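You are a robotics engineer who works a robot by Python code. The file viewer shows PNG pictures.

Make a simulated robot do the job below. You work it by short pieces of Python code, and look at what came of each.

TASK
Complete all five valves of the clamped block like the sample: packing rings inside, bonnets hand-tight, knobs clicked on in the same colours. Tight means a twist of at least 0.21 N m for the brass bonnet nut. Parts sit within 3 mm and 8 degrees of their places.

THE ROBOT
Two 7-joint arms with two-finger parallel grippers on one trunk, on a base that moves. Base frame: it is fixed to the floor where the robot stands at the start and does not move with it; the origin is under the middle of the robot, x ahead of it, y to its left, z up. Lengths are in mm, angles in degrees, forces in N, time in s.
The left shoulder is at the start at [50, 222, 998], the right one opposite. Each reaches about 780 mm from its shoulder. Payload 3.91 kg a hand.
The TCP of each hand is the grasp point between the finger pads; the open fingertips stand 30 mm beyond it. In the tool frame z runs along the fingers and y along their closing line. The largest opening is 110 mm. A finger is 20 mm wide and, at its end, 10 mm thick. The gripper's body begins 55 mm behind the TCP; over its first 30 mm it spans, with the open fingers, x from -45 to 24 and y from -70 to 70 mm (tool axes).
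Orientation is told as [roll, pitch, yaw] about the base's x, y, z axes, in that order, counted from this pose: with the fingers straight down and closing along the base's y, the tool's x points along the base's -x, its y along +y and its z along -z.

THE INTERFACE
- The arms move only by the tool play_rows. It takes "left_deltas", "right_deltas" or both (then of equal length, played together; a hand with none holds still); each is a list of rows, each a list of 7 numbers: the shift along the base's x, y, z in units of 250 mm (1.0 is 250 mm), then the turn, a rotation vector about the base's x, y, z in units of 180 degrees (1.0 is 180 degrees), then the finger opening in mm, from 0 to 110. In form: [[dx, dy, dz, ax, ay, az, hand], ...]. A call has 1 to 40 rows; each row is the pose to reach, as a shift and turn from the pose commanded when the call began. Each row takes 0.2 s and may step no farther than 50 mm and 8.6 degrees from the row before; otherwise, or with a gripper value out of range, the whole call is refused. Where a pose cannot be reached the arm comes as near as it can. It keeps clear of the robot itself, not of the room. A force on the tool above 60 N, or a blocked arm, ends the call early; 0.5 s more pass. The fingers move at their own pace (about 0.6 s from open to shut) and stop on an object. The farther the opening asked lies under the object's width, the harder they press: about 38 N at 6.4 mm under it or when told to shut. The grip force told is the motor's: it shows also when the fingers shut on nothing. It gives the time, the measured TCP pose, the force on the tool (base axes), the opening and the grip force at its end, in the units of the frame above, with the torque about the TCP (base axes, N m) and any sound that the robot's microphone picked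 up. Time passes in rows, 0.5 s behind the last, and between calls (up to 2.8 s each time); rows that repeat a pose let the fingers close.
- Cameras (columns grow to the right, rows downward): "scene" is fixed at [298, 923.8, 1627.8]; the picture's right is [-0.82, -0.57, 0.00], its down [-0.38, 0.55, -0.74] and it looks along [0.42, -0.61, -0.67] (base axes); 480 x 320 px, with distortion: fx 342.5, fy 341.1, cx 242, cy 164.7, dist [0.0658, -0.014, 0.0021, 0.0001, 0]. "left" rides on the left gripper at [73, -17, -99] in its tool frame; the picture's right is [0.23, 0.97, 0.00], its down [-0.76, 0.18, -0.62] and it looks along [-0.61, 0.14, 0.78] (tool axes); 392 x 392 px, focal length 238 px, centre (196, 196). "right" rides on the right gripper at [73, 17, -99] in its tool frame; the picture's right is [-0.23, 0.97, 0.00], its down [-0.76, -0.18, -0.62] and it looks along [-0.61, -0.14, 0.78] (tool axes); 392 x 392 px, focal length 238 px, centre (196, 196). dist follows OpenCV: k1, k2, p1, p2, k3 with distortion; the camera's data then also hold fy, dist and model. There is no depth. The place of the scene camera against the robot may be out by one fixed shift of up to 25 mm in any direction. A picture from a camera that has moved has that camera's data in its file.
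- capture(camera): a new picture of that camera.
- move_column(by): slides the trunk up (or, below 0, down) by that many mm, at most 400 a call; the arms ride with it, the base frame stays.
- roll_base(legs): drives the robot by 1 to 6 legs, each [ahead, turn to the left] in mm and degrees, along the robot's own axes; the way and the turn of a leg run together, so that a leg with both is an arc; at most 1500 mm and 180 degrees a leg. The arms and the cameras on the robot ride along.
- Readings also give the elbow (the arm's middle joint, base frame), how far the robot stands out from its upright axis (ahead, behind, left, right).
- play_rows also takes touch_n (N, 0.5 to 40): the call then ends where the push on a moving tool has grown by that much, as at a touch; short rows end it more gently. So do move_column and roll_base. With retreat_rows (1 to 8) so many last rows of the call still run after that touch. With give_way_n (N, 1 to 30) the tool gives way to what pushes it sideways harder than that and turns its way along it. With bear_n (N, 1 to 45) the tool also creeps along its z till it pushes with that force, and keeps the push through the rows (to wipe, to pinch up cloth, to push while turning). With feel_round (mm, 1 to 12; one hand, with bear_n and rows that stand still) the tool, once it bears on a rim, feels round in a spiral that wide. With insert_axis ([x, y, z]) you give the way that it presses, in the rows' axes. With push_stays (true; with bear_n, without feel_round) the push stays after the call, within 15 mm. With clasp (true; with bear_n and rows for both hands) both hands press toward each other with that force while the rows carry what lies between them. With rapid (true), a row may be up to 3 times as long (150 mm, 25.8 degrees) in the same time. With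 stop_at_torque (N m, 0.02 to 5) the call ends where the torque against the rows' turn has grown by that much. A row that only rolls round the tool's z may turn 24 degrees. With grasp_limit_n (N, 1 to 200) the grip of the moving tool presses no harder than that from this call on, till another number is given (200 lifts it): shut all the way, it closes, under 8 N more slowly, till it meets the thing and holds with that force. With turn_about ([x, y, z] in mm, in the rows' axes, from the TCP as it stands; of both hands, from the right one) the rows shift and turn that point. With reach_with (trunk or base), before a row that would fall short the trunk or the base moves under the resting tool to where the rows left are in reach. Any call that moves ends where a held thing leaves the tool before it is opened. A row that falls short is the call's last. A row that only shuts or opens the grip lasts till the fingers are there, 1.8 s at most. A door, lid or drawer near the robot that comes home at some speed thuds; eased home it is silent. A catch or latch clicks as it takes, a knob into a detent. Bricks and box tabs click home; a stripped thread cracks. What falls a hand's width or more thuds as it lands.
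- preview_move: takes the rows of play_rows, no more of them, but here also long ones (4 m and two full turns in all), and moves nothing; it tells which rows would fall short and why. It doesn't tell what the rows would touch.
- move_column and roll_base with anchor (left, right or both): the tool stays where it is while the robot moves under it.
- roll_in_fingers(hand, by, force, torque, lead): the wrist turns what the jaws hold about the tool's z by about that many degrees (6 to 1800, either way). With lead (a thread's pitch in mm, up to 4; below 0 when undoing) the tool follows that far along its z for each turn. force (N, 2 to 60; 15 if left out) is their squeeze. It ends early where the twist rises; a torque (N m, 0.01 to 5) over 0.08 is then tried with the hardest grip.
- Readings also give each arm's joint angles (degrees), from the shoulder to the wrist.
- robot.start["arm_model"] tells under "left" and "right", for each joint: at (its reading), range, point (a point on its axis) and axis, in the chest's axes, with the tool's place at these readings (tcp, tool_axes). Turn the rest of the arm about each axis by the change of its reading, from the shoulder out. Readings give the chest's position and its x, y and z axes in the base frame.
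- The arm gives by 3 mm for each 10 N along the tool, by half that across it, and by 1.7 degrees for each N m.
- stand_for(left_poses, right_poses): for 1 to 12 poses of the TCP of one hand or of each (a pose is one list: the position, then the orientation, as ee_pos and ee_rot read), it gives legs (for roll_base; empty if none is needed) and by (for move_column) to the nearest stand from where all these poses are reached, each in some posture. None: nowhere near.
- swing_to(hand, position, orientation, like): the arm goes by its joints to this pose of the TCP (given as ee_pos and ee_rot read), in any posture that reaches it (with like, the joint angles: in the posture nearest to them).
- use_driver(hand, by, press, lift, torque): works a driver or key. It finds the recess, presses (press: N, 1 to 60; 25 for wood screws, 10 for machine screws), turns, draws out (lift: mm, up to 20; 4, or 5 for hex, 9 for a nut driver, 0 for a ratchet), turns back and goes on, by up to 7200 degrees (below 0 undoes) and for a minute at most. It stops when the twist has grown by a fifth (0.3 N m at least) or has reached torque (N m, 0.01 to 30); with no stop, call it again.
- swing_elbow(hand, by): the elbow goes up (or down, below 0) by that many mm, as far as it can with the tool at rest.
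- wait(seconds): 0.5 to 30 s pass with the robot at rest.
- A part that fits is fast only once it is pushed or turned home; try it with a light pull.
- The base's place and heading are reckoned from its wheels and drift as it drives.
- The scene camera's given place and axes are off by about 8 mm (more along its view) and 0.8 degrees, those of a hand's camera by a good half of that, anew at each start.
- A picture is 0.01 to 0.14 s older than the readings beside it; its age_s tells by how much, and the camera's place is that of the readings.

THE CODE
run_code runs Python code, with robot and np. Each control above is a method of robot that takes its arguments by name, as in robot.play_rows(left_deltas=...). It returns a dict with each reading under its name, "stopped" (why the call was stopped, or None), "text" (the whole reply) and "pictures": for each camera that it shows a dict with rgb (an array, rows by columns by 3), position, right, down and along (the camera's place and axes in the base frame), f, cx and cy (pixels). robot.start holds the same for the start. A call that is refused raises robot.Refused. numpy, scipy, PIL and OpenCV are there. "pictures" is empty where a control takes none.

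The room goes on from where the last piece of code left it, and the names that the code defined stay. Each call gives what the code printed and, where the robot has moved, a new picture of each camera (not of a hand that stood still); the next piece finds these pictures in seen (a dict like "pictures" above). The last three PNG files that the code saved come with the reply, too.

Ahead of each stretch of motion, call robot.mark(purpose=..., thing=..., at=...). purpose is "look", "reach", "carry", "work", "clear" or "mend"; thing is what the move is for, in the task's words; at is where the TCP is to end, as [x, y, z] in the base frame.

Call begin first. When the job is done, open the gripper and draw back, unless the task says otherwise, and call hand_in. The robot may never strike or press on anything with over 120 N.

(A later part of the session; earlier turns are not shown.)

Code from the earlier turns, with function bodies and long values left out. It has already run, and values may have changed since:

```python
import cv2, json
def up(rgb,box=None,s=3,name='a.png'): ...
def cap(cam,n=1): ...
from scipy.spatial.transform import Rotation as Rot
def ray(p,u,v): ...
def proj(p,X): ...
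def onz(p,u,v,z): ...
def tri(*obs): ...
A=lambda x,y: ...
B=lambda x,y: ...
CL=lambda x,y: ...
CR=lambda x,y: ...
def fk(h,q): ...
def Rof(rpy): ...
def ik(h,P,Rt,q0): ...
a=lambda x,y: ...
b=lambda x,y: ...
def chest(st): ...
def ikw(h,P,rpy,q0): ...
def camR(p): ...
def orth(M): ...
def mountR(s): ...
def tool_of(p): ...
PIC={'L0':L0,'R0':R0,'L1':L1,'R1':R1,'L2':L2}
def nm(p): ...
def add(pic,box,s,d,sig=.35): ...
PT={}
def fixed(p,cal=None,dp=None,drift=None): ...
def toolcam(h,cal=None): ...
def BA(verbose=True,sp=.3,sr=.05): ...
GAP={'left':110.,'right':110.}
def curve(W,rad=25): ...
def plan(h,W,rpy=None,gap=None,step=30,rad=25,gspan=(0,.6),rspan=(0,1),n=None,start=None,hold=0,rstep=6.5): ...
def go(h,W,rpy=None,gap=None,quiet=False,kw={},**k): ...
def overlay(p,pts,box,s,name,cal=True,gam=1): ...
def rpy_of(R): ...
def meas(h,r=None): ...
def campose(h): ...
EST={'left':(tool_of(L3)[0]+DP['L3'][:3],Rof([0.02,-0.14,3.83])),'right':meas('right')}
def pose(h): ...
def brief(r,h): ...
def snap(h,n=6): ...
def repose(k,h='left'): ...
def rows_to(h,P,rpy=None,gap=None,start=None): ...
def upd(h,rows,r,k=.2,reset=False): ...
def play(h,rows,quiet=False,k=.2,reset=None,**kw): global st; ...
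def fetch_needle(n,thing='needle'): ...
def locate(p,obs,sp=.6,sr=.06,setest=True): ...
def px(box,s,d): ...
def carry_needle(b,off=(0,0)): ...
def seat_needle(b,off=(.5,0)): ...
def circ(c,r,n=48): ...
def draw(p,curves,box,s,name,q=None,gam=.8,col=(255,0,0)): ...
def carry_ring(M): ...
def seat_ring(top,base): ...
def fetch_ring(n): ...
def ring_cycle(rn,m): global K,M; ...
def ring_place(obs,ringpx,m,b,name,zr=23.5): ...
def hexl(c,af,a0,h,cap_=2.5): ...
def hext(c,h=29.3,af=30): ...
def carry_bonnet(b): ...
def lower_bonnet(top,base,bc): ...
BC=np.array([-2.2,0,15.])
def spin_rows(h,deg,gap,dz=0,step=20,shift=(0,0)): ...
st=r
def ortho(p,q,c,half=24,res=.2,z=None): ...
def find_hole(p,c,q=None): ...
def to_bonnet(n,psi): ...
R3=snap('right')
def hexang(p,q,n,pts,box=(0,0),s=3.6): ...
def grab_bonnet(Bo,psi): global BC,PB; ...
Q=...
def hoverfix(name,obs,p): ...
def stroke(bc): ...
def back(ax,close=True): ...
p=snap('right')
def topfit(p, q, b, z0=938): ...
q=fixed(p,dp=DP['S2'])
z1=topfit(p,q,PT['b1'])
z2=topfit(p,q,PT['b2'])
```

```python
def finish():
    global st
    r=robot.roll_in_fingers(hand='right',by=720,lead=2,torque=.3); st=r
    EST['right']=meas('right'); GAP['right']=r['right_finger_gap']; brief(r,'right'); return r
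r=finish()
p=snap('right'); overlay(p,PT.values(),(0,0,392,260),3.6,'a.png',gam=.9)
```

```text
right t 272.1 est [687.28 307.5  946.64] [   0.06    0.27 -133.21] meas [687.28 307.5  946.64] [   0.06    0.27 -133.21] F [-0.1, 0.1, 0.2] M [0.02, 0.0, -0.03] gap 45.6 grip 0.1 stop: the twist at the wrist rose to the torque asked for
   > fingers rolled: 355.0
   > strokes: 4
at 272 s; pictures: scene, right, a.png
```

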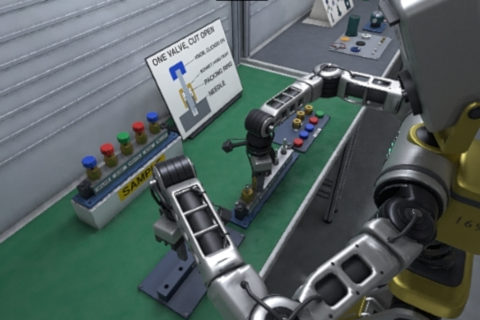

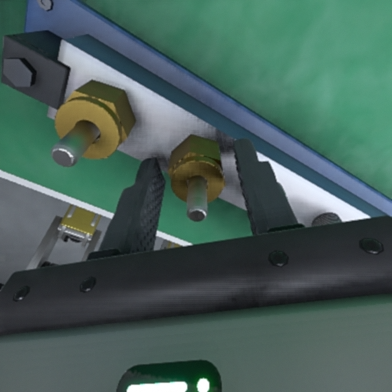

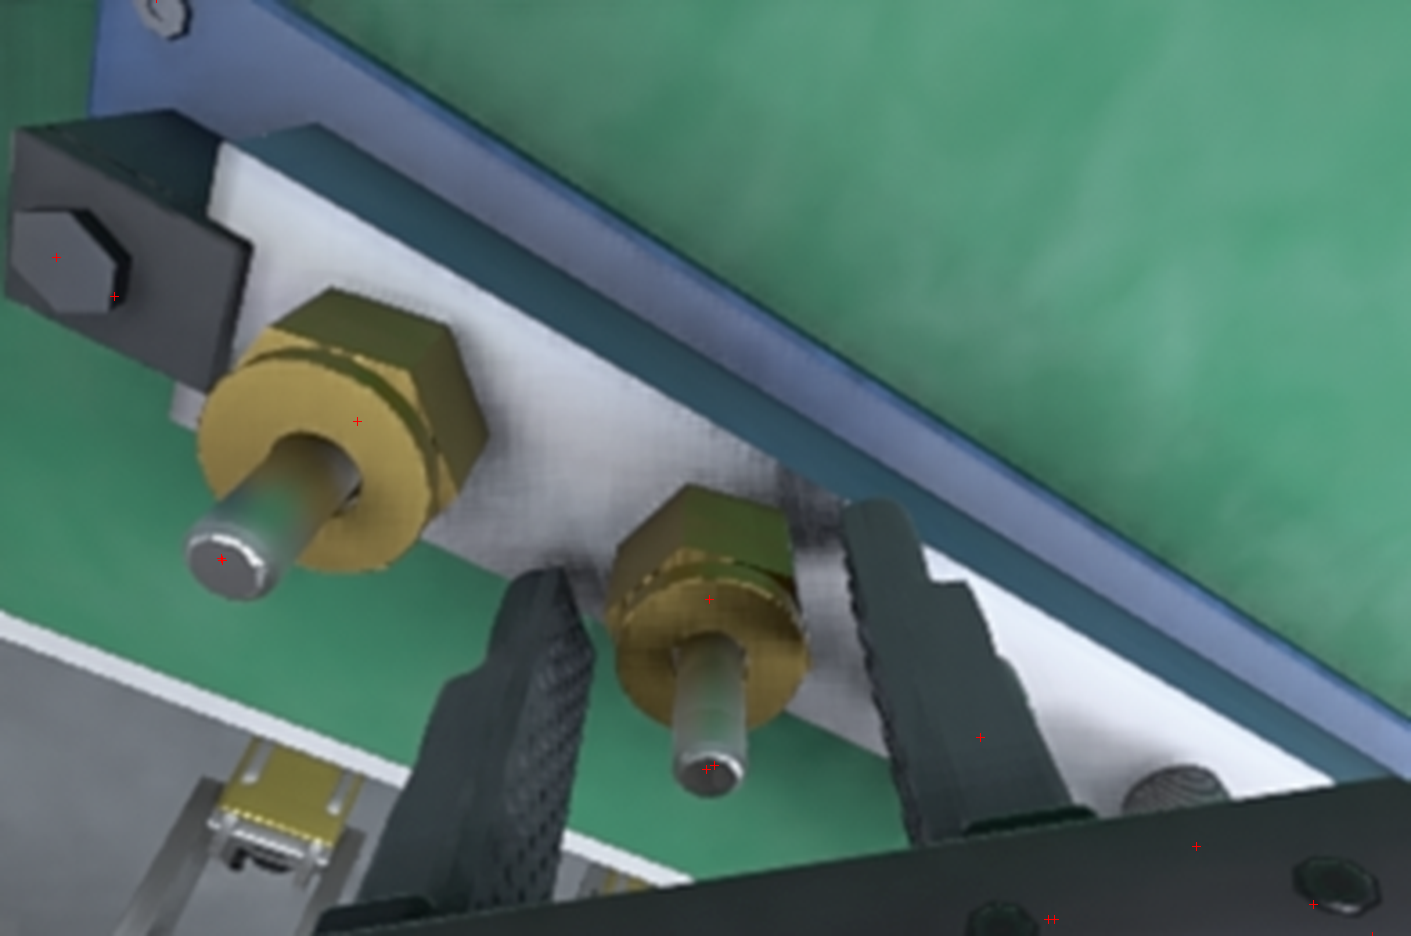

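```python
hoverfix('S3',dict(clampL=(63,262),t2=(160,12),mm1=(225,566)),p)
r=to_bonnet('bo3',-38.5); print(r['right_joint angles'])
R4=snap('right'); overlay(R4,PT.values(),(0,0,392,260),3.6,'a.png',gam=.8); print(PT['bo3'],find_hole(R4,PT['bo3']))
```

```text
hand [688.11 307.7  947.52] [   0.07    0.39 -133.23]
   ! off by [-1.5  -0.77 -1.95]
right t 277.6 est [753.63 -77.47 939.61] [ -0.04  -0.06 -38.52] meas [752.43 -78.09 938.05] [ -0.18  -0.31 -38.58] F [1.0, 0.9, -0.9] M [-0.02, 0.04, 0.03] gap 39.5 grip 0.0 stop: None
[82.7, 62.5, -84.2, 93.8, -93.8, 89.7, -106.5]
[753.93 -77.32 894.32] (array([755.33, -77.72, 894.32]), 1.4341922998428345)
at 278 s; pictures: scene, right, a.png
```

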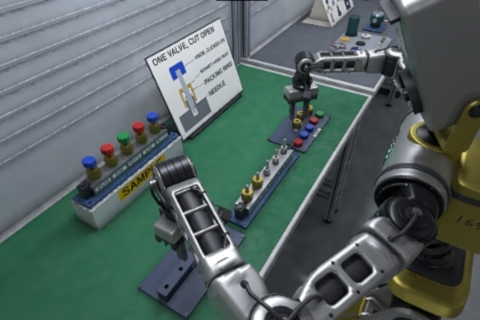

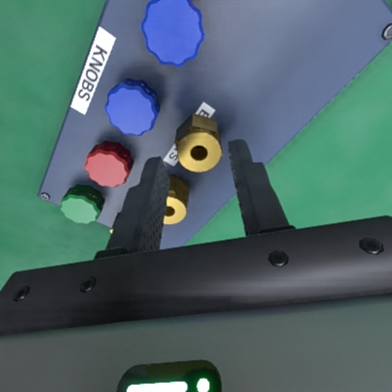

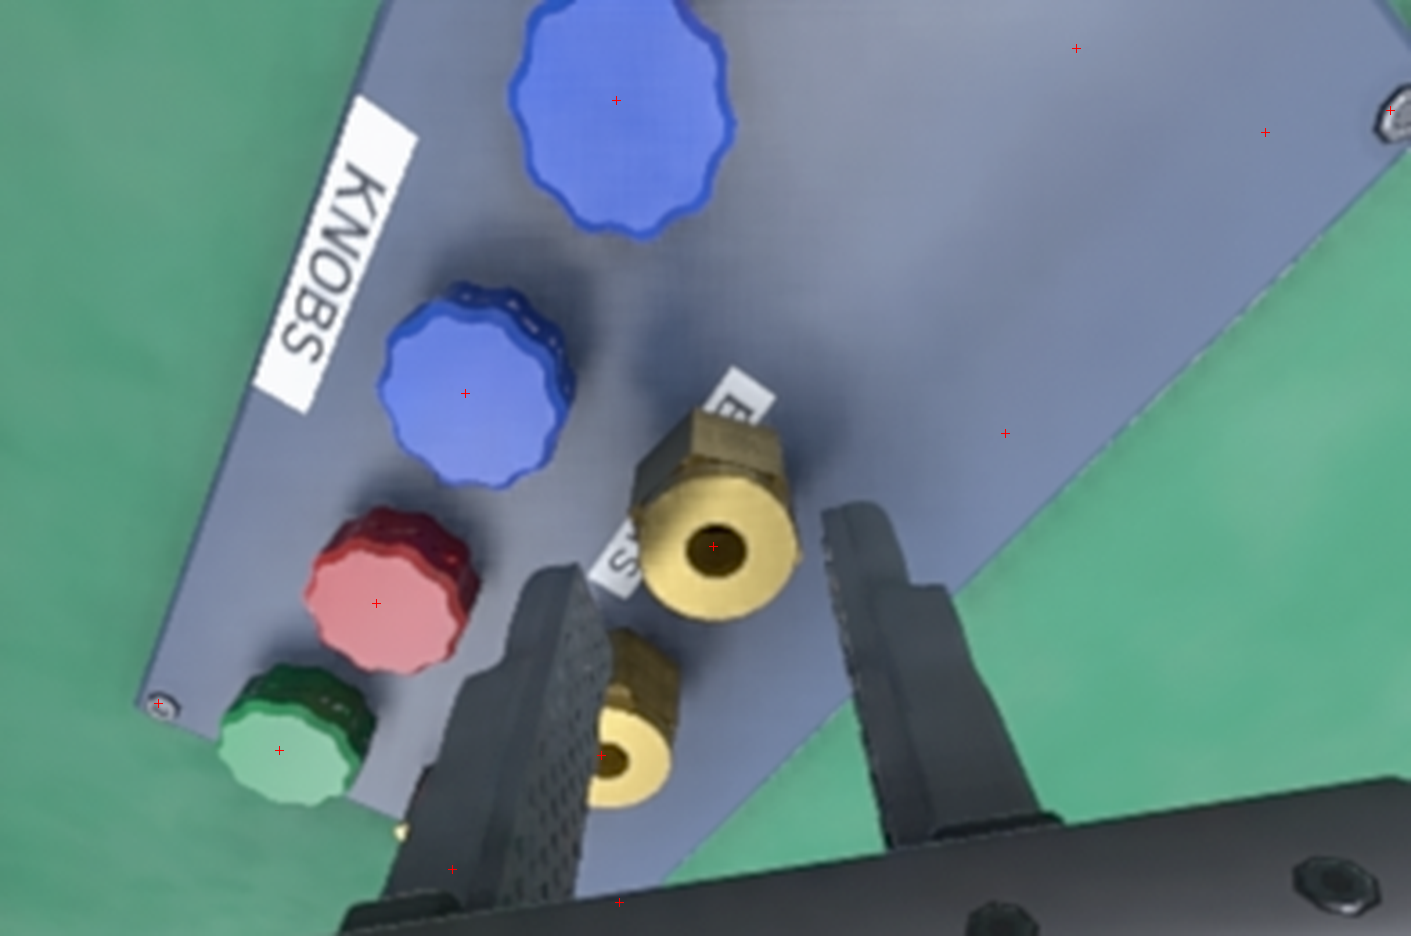

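```python
hoverfix('R4',dict(bo3=(716,551),bo4=(607,761),u2=(162,707),k2=(621,106),k3=(472,396),k4=(382,610),k5=(284,757)),R4)
print(PT['bo3'])
if grab_bonnet(PT['bo3'],-38.5):
    r=carry_bonnet('b3')
    Q=snap('right'); overlay(Q,PT.values(),(0,0,392,260),3.6,'a.png',gam=.9); overlay(Q,PT.values(),(150,80,250,210),9,'c.png',gam=.7)
```

```text
hand [752.74 -77.54 939.04] [ -0.05   0.   -38.57]
[754.14 -77.43 894.32]
right t 279.2 est [754.2  -77.39 908.86] [ -0.04  -0.06 -38.51] meas [754.44 -77.25 908.32] [ -0.2   -0.29 -38.53] F [-0.6, 0.5, 0.3] M [-0.02, -0.01, 0.01] gap 29.8 grip 37.5 stop: None
bonnet in tool [-0.23 -0.3  14.57] 1.0300267934799194
right t 282.8 est [ 690.21  247.83 1038.11] [-0.02 -0.03  3.48] meas [ 689.5   247.62 1038.54] [-0.11 -0.16  3.4 ] F [0.6, -0.7, -1.5] M [-0.01, -0.02, -0.03] gap 29.8 grip 38.3 stop: None
at 283 s; pictures: scene, right, a.png, c.png
```

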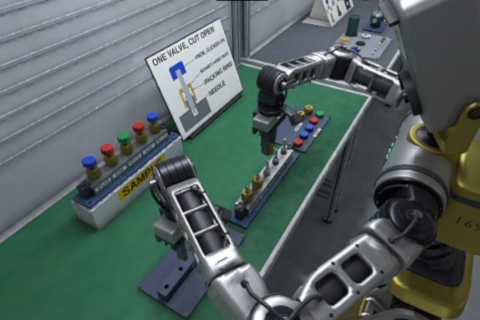

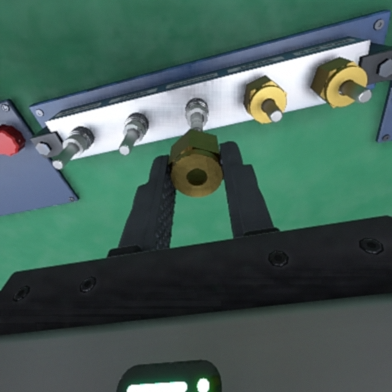

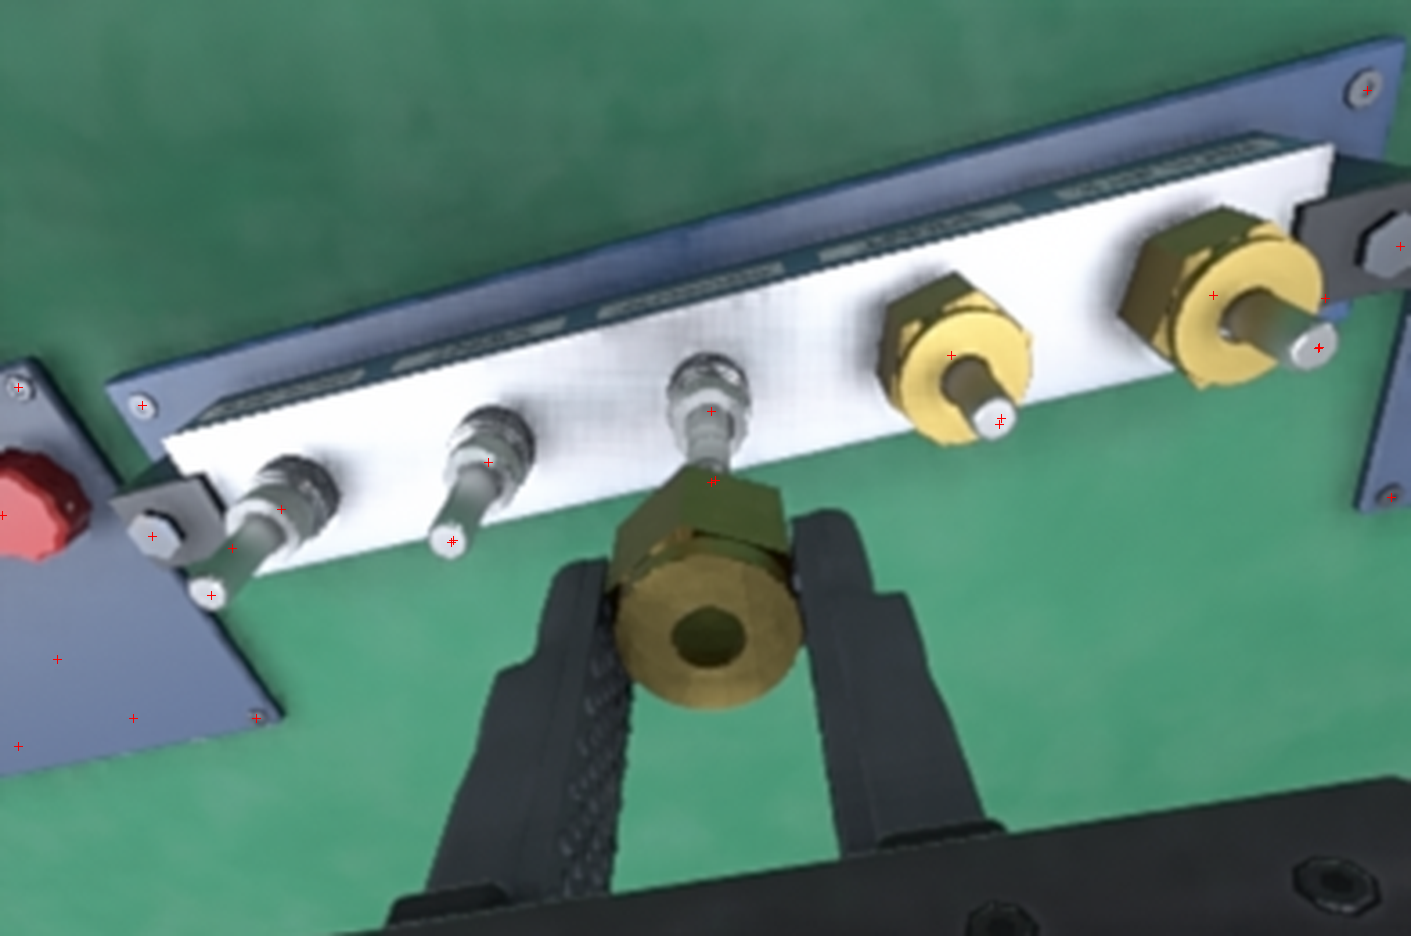

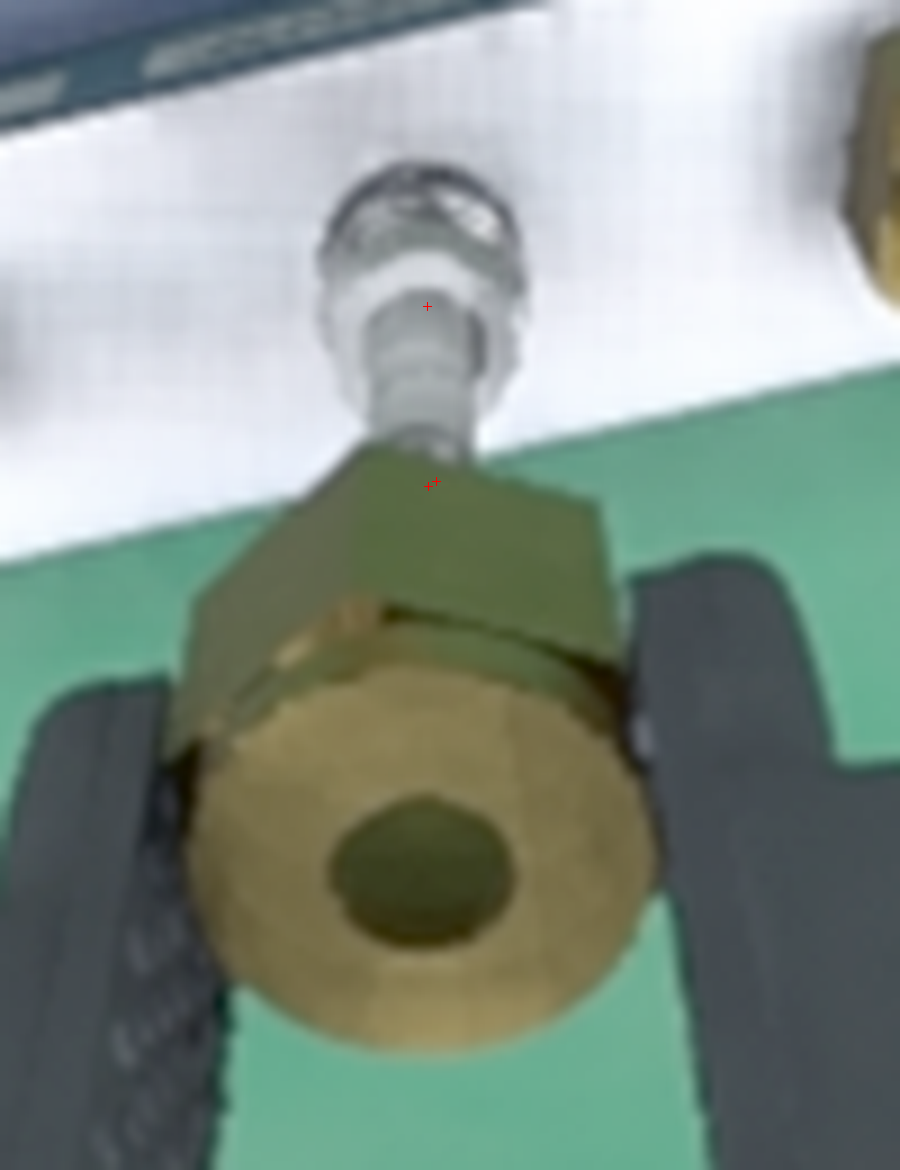

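```python
hoverfix('Q3',dict(t1=(1364,89),t3=(143,407),u1=(20,387),u3=(258,717),s2=(1390,495),clampR=(155,536),mm4=(448,541),mm5=(208,594)),Q)
def back(ax,close=True):
    T=EST['right'][0]
    rows=[[0,0,0,0,0,0,41.]]+spin_rows('right',-240,41,dz=1.3,step=22,shift=(ax[0]-T[0],ax[1]-T[1]))
    if close: rows+=[rows[-1][:6]+[0.]]
    r=play('right',rows,quiet=True,k=0); EST['right'][0][2]-=1.3
    print('back: F',r['right_wrist_force'],'M',r['right_torque'],'gap',r['right_finger_gap'],r['stopped'])
    return r
def screw(b,m):
    r=lower_bonnet(PT[m],PT[b],BC)
    if abs(EST['right'][0][2]-957.5)>2.5: print('not seated as expected'); return False
    robot.mark(purpose='work',thing='bonnet',at=[PT[b][0],PT[b][1],952])
    bc=BC
    for i in range(4):
        r,ax=stroke(bc); bc=(0,0)
        if r['stopped']: return False
        r=back(ax)
        if r['stopped']: return False
    r=finish(); return 'torque asked for' in str(r['stopped'])
ok=screw('b3','mm3')
p=snap('right'); overlay(p,PT.values(),(0,0,392,260),3.6,'a.png',gam=.9)
```

```text
hand [ 690.14  248.31 1038.74] [-0.08 -0.03  3.38]
right t 287.4 est [690.28 248.06 956.28] [-0.04 -0.05  3.48] meas [690.67 247.63 957.39] [-0.2  -0.27  3.41] F [1.1, 0.4, 2.6] M [-0.07, -0.07, -0.01] gap 29.8 grip 37.7 stop: None
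stroke: z 956.57 rpy [ -0.1   -0.17 123.39] F [0.1, 1.3, 1.9] M [0.01, 0.0, 0.04] gap 29.8 None [83.8, 17.5, -82.6, 95.7, -95.3, 95.8, 137.9]
   ! off by [-0.31  0.82 -3.35]
back: F [0.3, 1.4, -0.9] M [0.03, -0.03, 0.02] gap 29.4 None
stroke: z 954.42 rpy [  0.08  -0.03 123.35] F [-0.5, 1.5, 4.7] M [-0.05, 0.04, -0.01] gap 29.4 None [82.4, 17.2, -81.1, 95.4, -96.5, 97.3, 137.8]
back: F [0.5, 0.7, 0.0] M [-0.02, -0.02, 0.03] gap 29.4 None
stroke: z 953.67 rpy [  0.16  -0.21 123.37] F [-0.9, -0.8, 5.0] M [-0.1, 0.04, 0.01] gap 29.4 None [81.6, 17.3, -80.3, 95.5, -97.2, 97.7, 137.4]
back: F [-0.1, -2.4, -0.3] M [-0.1, 0.02, -0.02] gap 29.4 None
stroke: z 952.07 rpy [ -0.08  -0.18 123.73] F [1.0, -1.6, 2.4] M [0.07, 0.02, 0.03] gap 29.4 None [81.0, 17.2, -79.9, 95.7, -97.9, 98.0, 137.3]
back: F [0.0, -4.3, 1.1] M [-0.1, 0.04, -0.03] gap 29.4 None
right t 329.4 est [690.5  247.72 951.66] [  0.09   0.02 -76.81] meas [690.5  247.72 951.66] [  0.09   0.02 -76.81] F [-0.4, 0.2, 0.5] M [0.01, -0.03, -0.01] gap 46.0 grip 0.0 stop: the twist at the wrist rose to the torque asked for
   > fingers rolled: 113.0
   > strokes: 3
at 329 s; pictures: scene, right, a.png
```

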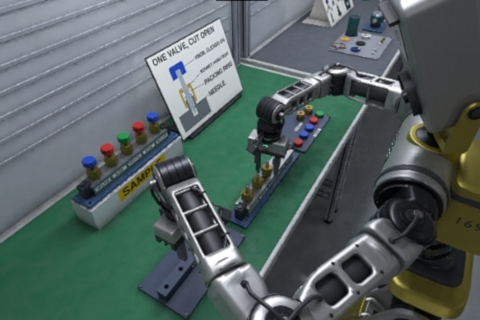

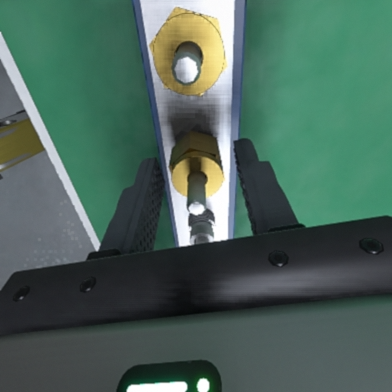

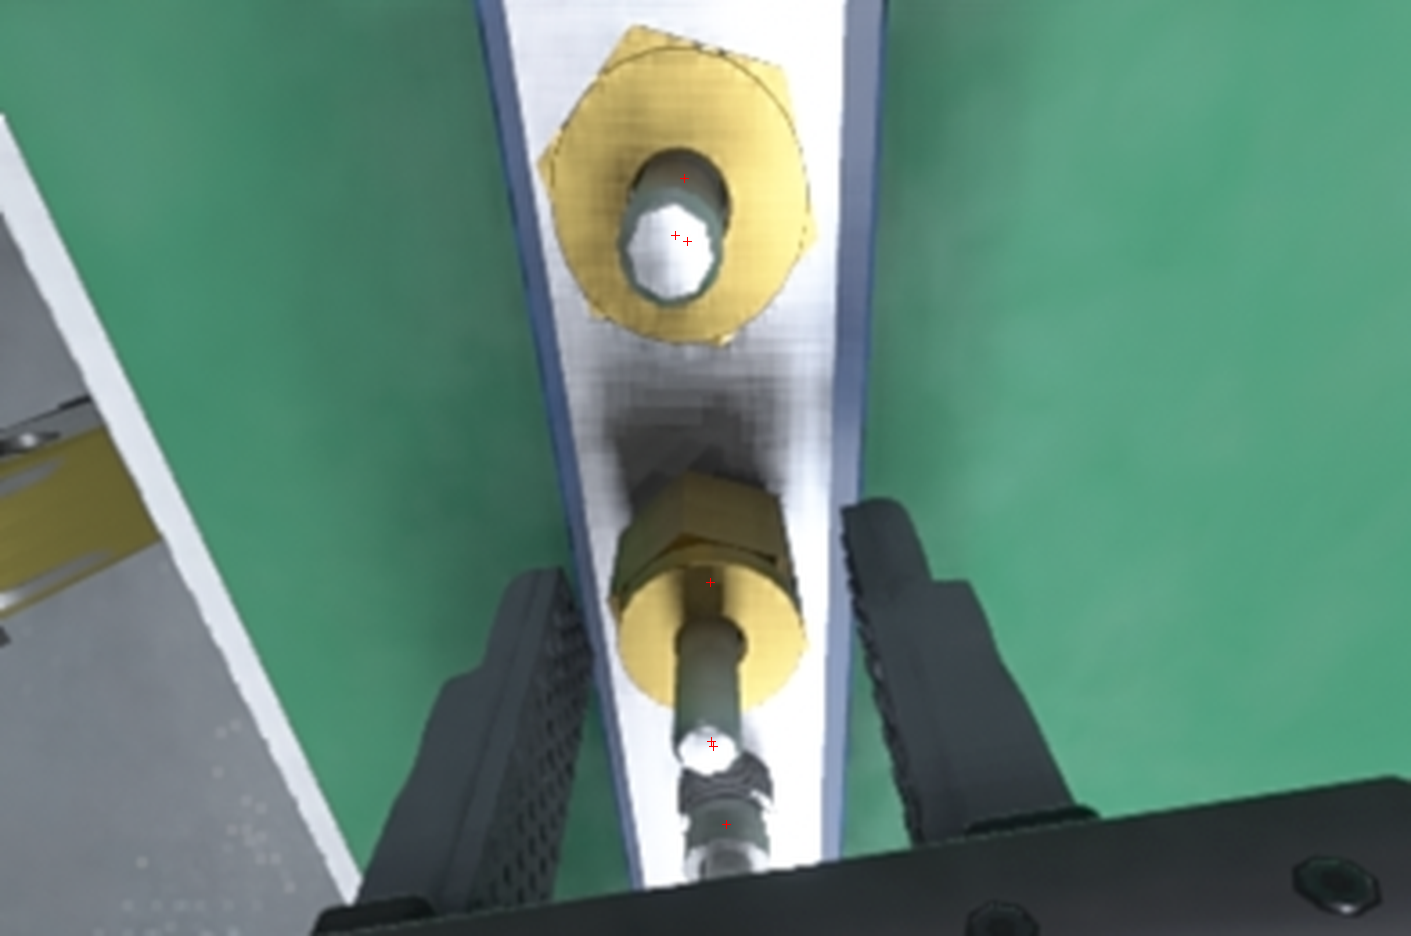

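```python
T,Rt=EST['right']; EST['right']=(np.r_[(T[:2]+PT['b3'][:2])/2+[0,.3],T[2]],Rt)
r=to_bonnet('bo4',-6.6); print(r['right_joint angles'])
R5=snap('right'); overlay(R5,PT.values(),(0,0,392,260),3.6,'a.png',gam=.8); print(PT['bo4'],find_hole(R5,PT['bo4']))
```

```text
right t 333.6 est [ 766.95 -133.61  939.83] [-0.05 -0.02 -6.65] meas [ 765.97 -134.41  939.15] [-0.27 -0.11 -6.84] F [-0.7, 0.5, 0.6] M [-0.05, 0.01, 0.04] gap 39.7 grip 0.1 stop: None
[81.2, 64.8, -80.6, 85.2, -94.1, 91.2, -149.3]
[ 767.19 -133.41  894.32] (array([ 768.19, -132.41,  894.32]), 0.6229256987571716)
at 334 s; pictures: scene, right, a.png
```

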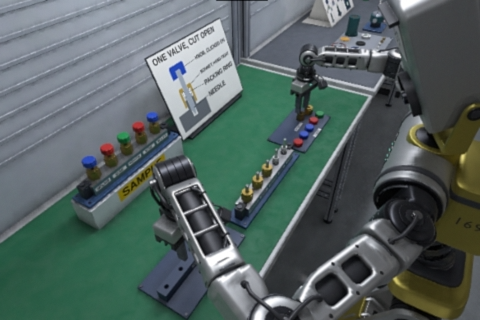

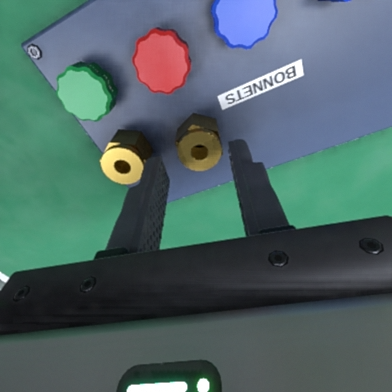

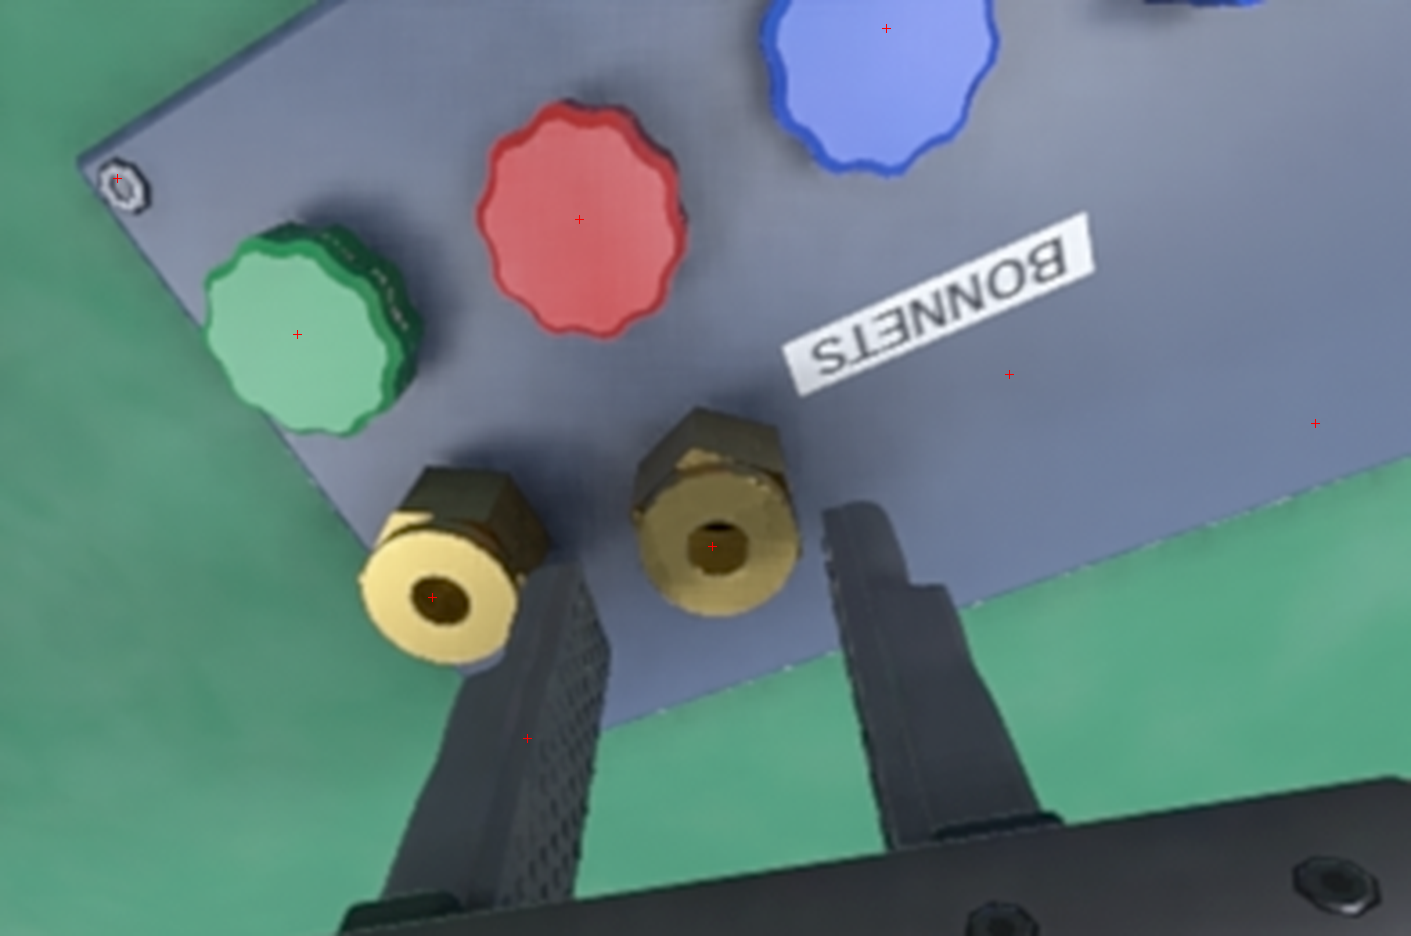

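```python
hoverfix('R5',dict(bo4=(718,549),bo5=(441,601),u2=(122,187),k4=(580,227),k5=(299,342)),R5)
q=fixed(R5,dp=DP['R5']); hexang(R5,q,'bo4',[(698,406),(777,427),(637,465)]); hexang(R5,q,'bo5',[(427,466),(508,474),(550,543)])
print(PT['bo4'],PT['bo5'])
if grab_bonnet(PT['bo4'],-6.6):
    r=carry_bonnet('b4')
    Q=snap('right'); overlay(Q,PT.values(),(0,0,392,260),3.6,'a.png',gam=.9); overlay(Q,PT.values(),(150,80,250,210),9,'c.png',gam=.7)
```

```text
hand [ 766.14 -133.88  939.66] [-0.03 -0.02 -6.75]
bo4 17.4 -7.3
bo4 17.7 -3.6
bo4 17.2 -5.7
bo5 17.1 3.5
bo5 17.1 4.8
bo5 17.0 3.1
[ 767.27 -133.01  894.43] [ 759.59 -187.34  894.41]
right t 335.1 est [ 767.31 -132.89  909.14] [-0.06 -0.01 -6.65] meas [ 767.48 -132.42  909.69] [-0.32 -0.04 -6.87] F [0.5, 0.2, 1.1] M [-0.03, 0.03, -0.02] gap 29.4 grip 38.1 stop: None
bonnet in tool [-0.37  0.26 14.84] 0.3325856626033783
right t 338.6 est [ 694.32  187.95 1038.27] [-0.02 -0.04  3.48] meas [ 695.3   187.6  1039.37] [-0.1  -0.22  3.39] F [-0.7, 0.5, -1.2] M [0.0, 0.0, -0.01] gap 29.4 grip 38.4 stop: None
at 339 s; pictures: scene, right, a.png, c.png
```

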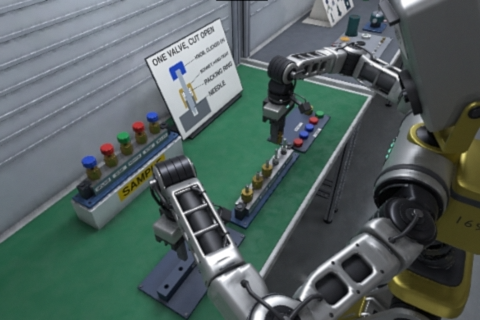

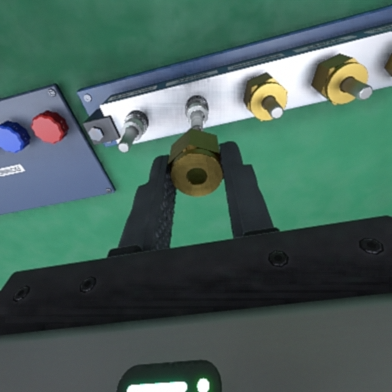

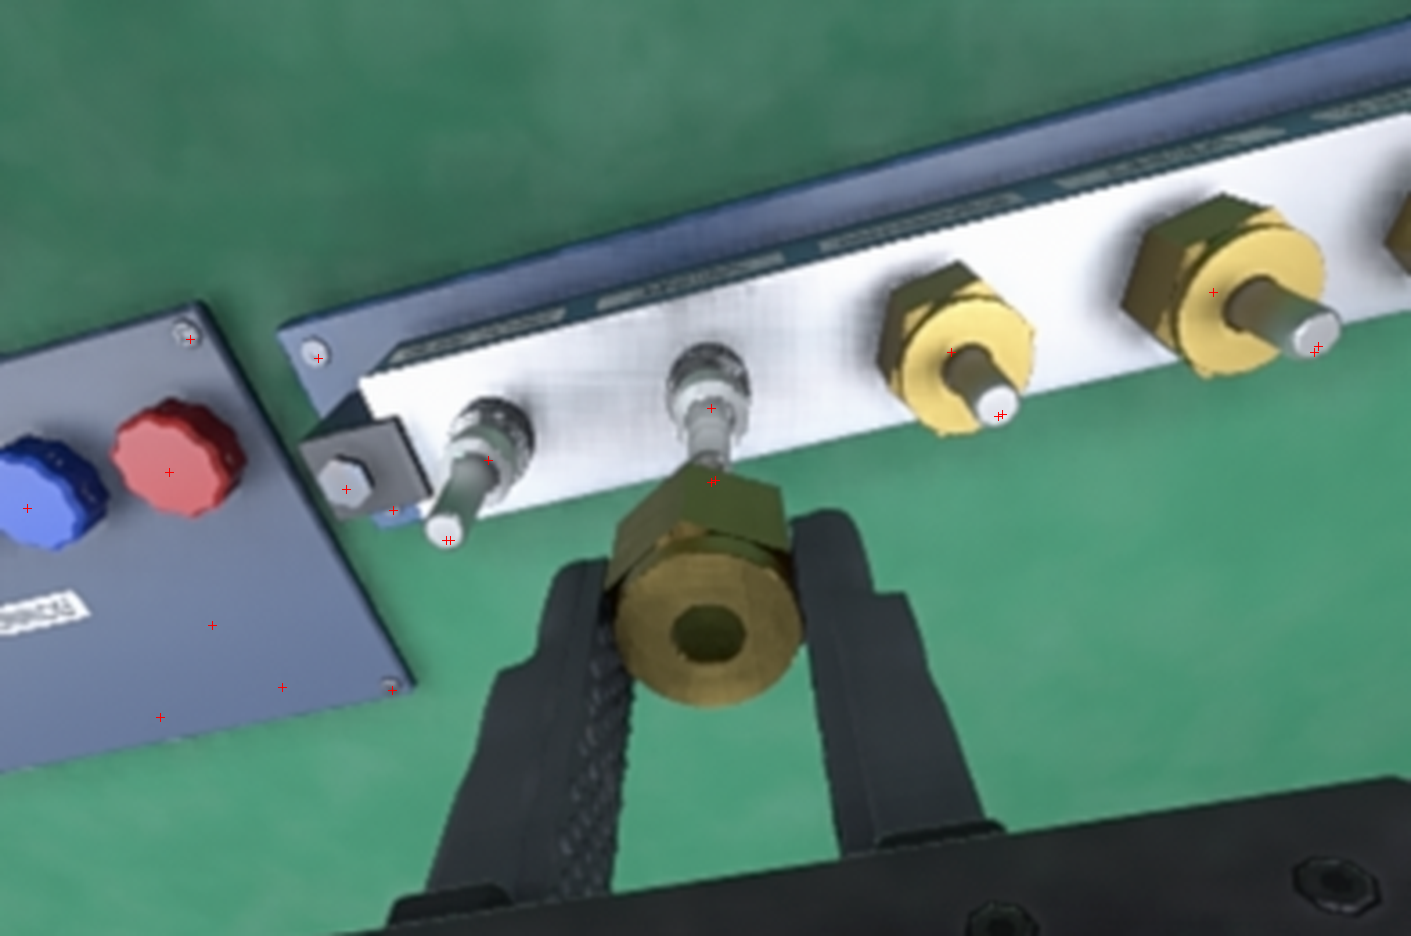

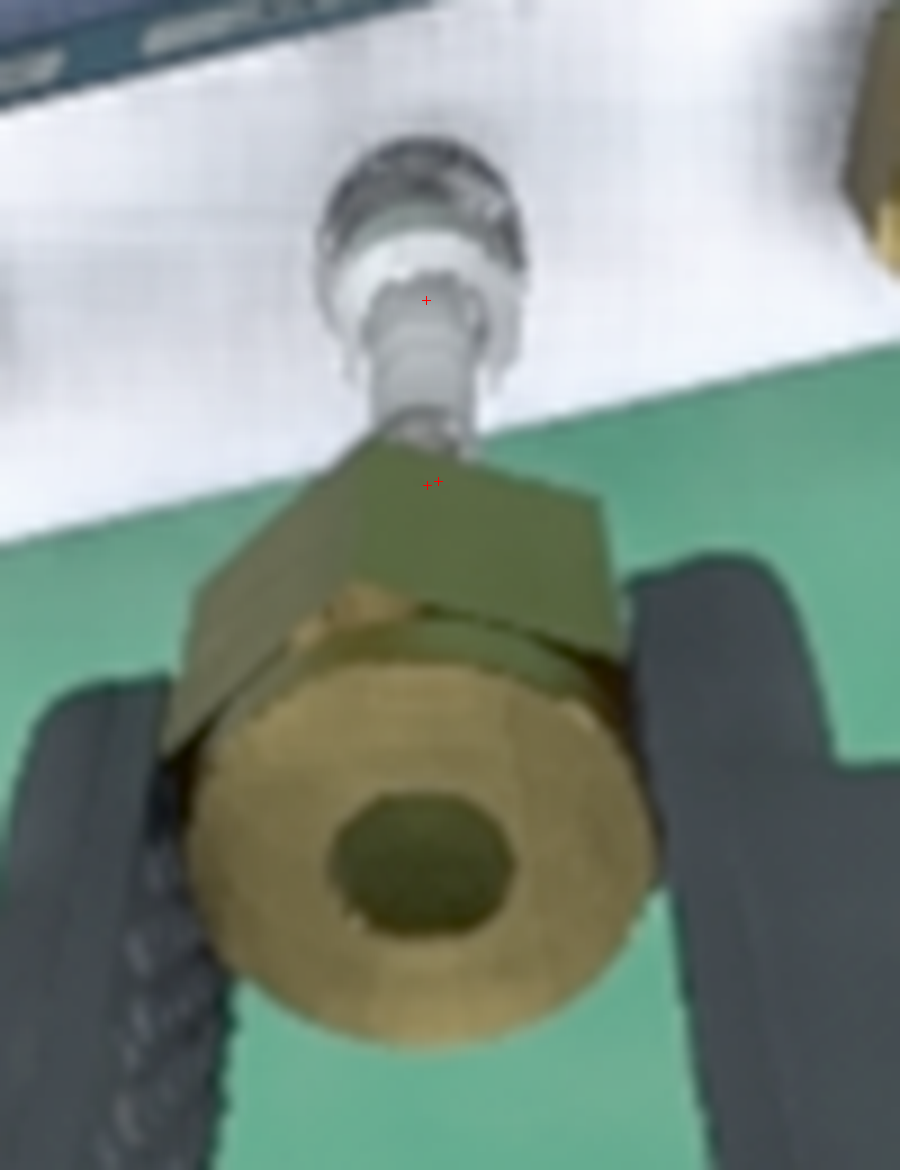

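```python
hoverfix('Q4',dict(t3=(315,353),u1=(186,334),u3=(390,686),clampR=(342,483),mm5=(444,531),k1=(167,465)),Q)
BC=onz(toolcam('right'),150+423/9-.5,80+866/9-.5,14.8); print(BC)
ok=screw('b4','mm4')
p=snap('right'); overlay(p,PT.values(),(0,0,392,260),3.6,'a.png',gam=.9)
```

```text
hand [ 695.68  188.33 1038.95] [-0.   -0.07  3.51]
[ 0.42 -0.18 14.8 ]
right t 343.6 est [694.37 187.96 957.52] [0.02 0.03 3.48] meas [694.2  186.97 957.52] [0.08 0.15 3.4 ] F [0.4, -1.1, 0.7] M [-0.01, -0.1, -0.06] gap 29.4 grip 38.0 stop: stopped in row 22 (right hand): the force on the tool changed by as much as was asked; the commanded pose now lies on the row's line, as far along as the tool got
stroke: z 956.15 rpy [  0.04   0.12 123.5 ] F [0.3, 3.0, 2.2] M [-0.06, 0.0, 0.01] gap 29.4 None [82.5, 28.1, -80.5, 102.7, -95.2, 97.2, 134.0]
back: F [0.7, 0.5, 0.0] M [0.0, 0.01, 0.02] gap 29.4 None
stroke: z 955.62 rpy [  0.05   0.25 123.51] F [2.9, 0.2, 3.4] M [-0.38, -0.1, 0.0] gap 29.4 None [79.1, 27.6, -76.6, 102.6, -97.9, 100.3, 133.4]
   ! off by [-1.03  0.48 -2.45]
back: F [-0.3, -0.4, -0.9] M [0.01, 0.04, 0.03] gap 29.4 None
stroke: z 953.38 rpy [  0.14   0.05 123.32] F [1.3, -1.1, 3.7] M [0.03, 0.12, 0.03] gap 29.4 None [76.8, 27.1, -74.1, 102.5, -99.5, 102.1, 133.2]
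back: F [-0.3, 0.1, 0.5] M [-0.07, -0.04, 0.03] gap 29.4 None
stroke: z 951.6 rpy [ -0.01  -0.09 123.19] F [0.6, -2.1, 2.3] M [0.05, 0.06, 0.03] gap 29.4 None [76.4, 27.3, -74.5, 102.6, -100.0, 101.4, 133.2]
back: F [0.6, 1.1, -1.5] M [0.08, 0.01, 0.06] gap 29.4 None
right t 386.0 est [693.66 188.14 949.  ] [  0.05   0.23 -77.6 ] meas [693.66 188.14 949.  ] [  0.05   0.23 -77.6 ] F [-0.4, 1.2, 0.8] M [0.01, 0.02, 0.0] gap 46.2 grip 0.1 stop: the twist at the wrist rose to the torque asked for
   > fingers rolled: 113.0
   > strokes: 3
at 386 s; pictures: scene, right, a.png
```

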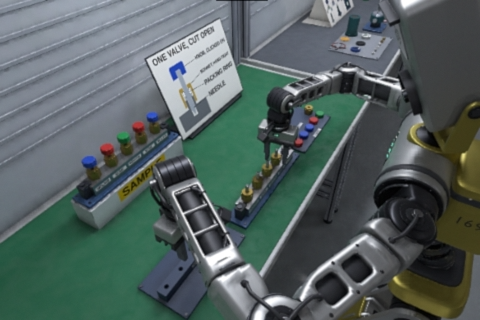

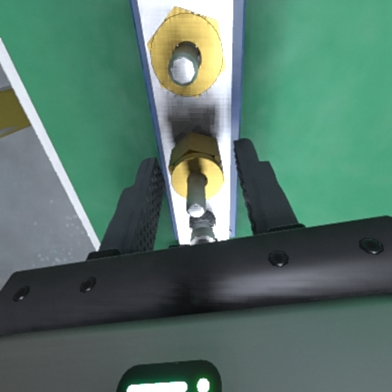

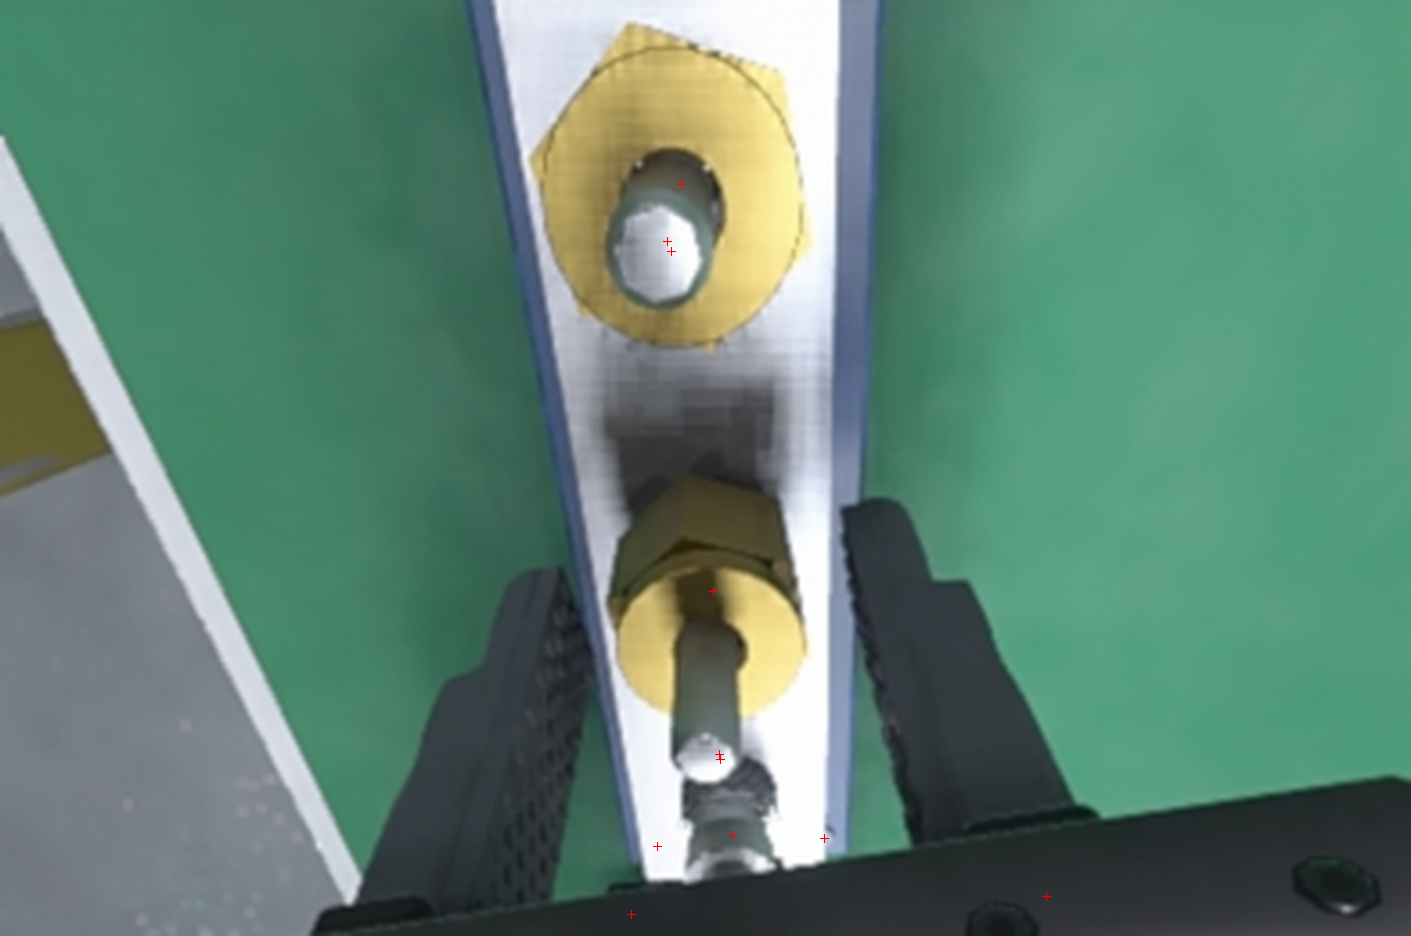

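```python
T,Rt=EST['right']; EST['right']=(np.r_[(T[:2]+PT['b4'][:2])/2,T[2]+.7],Rt)
r=to_bonnet('bo5',3.8); print(r['right_joint angles'])
R6=snap('right'); overlay(R6,PT.values(),(0,0,392,260),3.6,'a.png',gam=.8); print(PT['bo5'],find_hole(R6,PT['bo5']))
```

```text
right t 390.7 est [ 759.7  -187.29  940.21] [0.05 0.04 3.86] meas [ 760.3  -186.86  941.03] [0.23 0.18 4.08] F [0.6, 0.1, 0.7] M [0.0, 0.0, -0.01] gap 39.1 grip 0.1 stop: None
[78.3, 68.6, -77.3, 80.2, -94.3, 91.2, -169.1]
[ 759.55 -187.4   894.38] (array([ 759.15, -188.2 ,  894.38]), 0.7429982423782349)
at 391 s; pictures: scene, right, a.png
```

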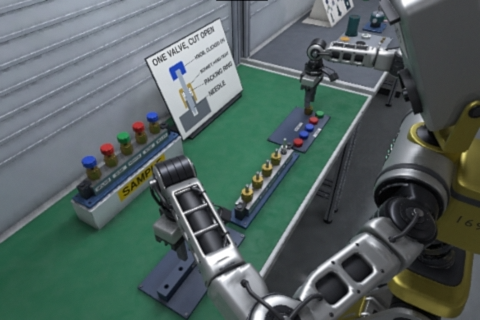

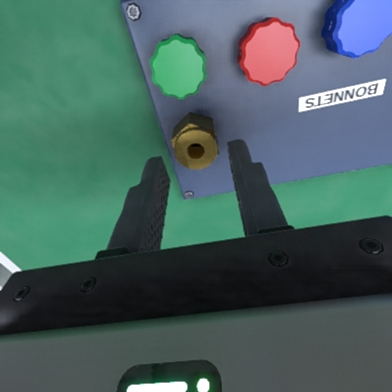

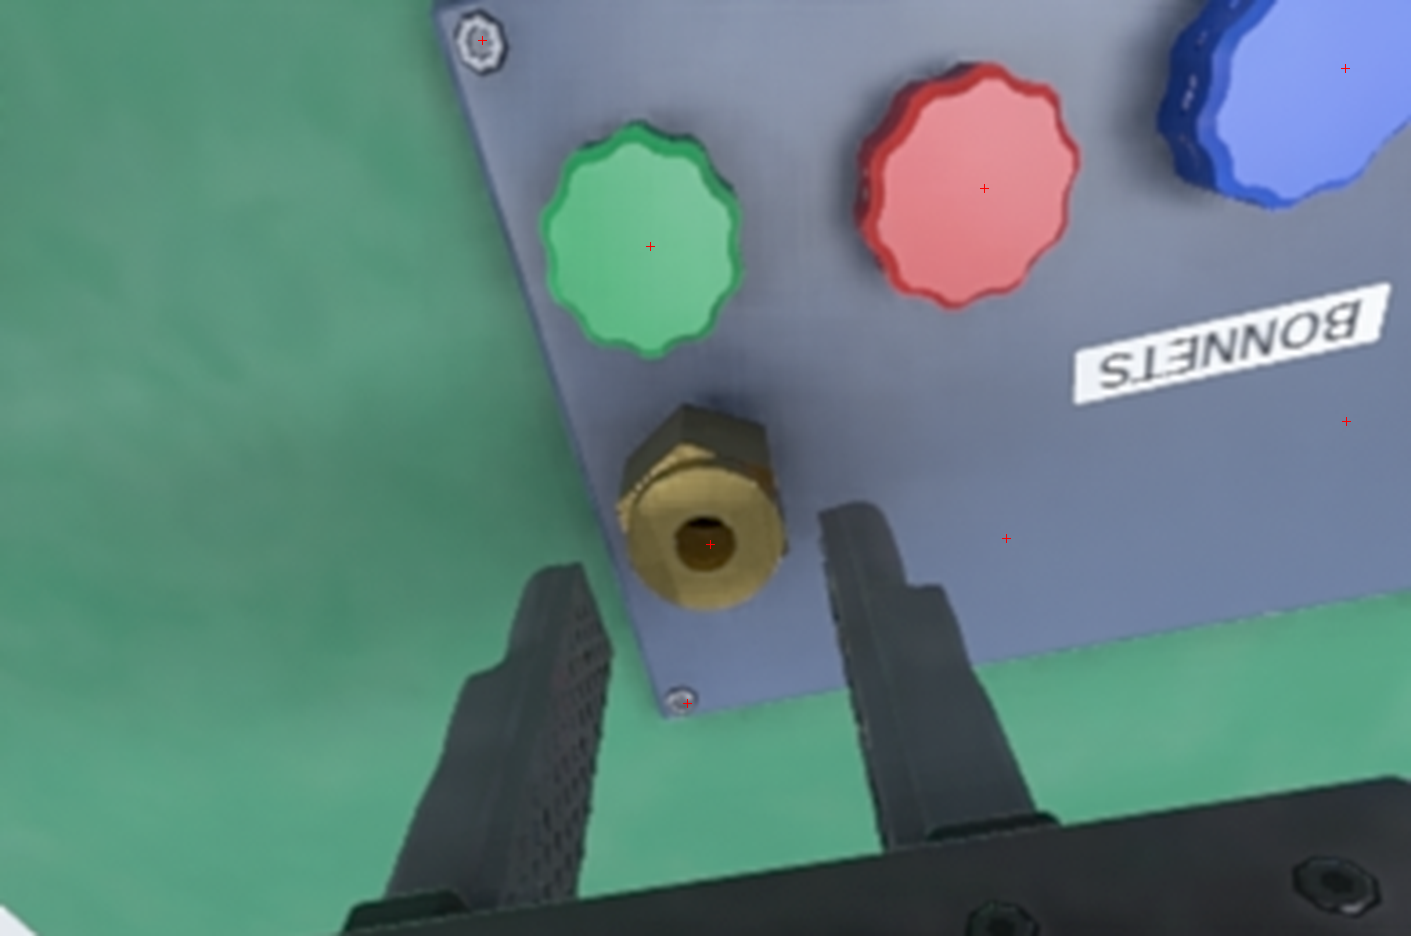

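```python
hoverfix('R6',dict(bo5=(706,544),u2=(480,42),u4=(681,701),k4=(977,193),k5=(641,247)),R6)
print(PT['bo5'])
if grab_bonnet(PT['bo5'],3.8):
    r=carry_bonnet('b5')
    Q=snap('right'); overlay(Q,PT.values(),(0,0,392,260),3.6,'a.png',gam=.9); overlay(Q,PT.values(),(150,80,250,210),9,'c.png',gam=.7)
```

```text
hand [ 759.51 -186.49  940.87] [ 0.02 -0.01  3.99]
[ 759.66 -187.47  894.4 ]
right t 392.3 est [ 759.58 -187.85  908.85] [0.02 0.04 3.72] meas [ 759.24 -189.38  908.23] [0.12 0.19 3.42] F [-0.4, 0.2, 0.1] M [0.01, -0.01, 0.0] gap 29.2 grip 38.1 stop: None
bonnet in tool [-0.61 -0.04 14.55] 0.4011734127998352
right t 396.0 est [ 697.41  128.23 1037.79] [0.05 0.04 3.48] meas [ 696.75  128.83 1036.97] [0.24 0.18 3.41] F [0.4, -0.6, -0.9] M [0.0, 0.0, -0.01] gap 29.2 grip 38.1 stop: None
at 396 s; pictures: scene, right, a.png, c.png
```

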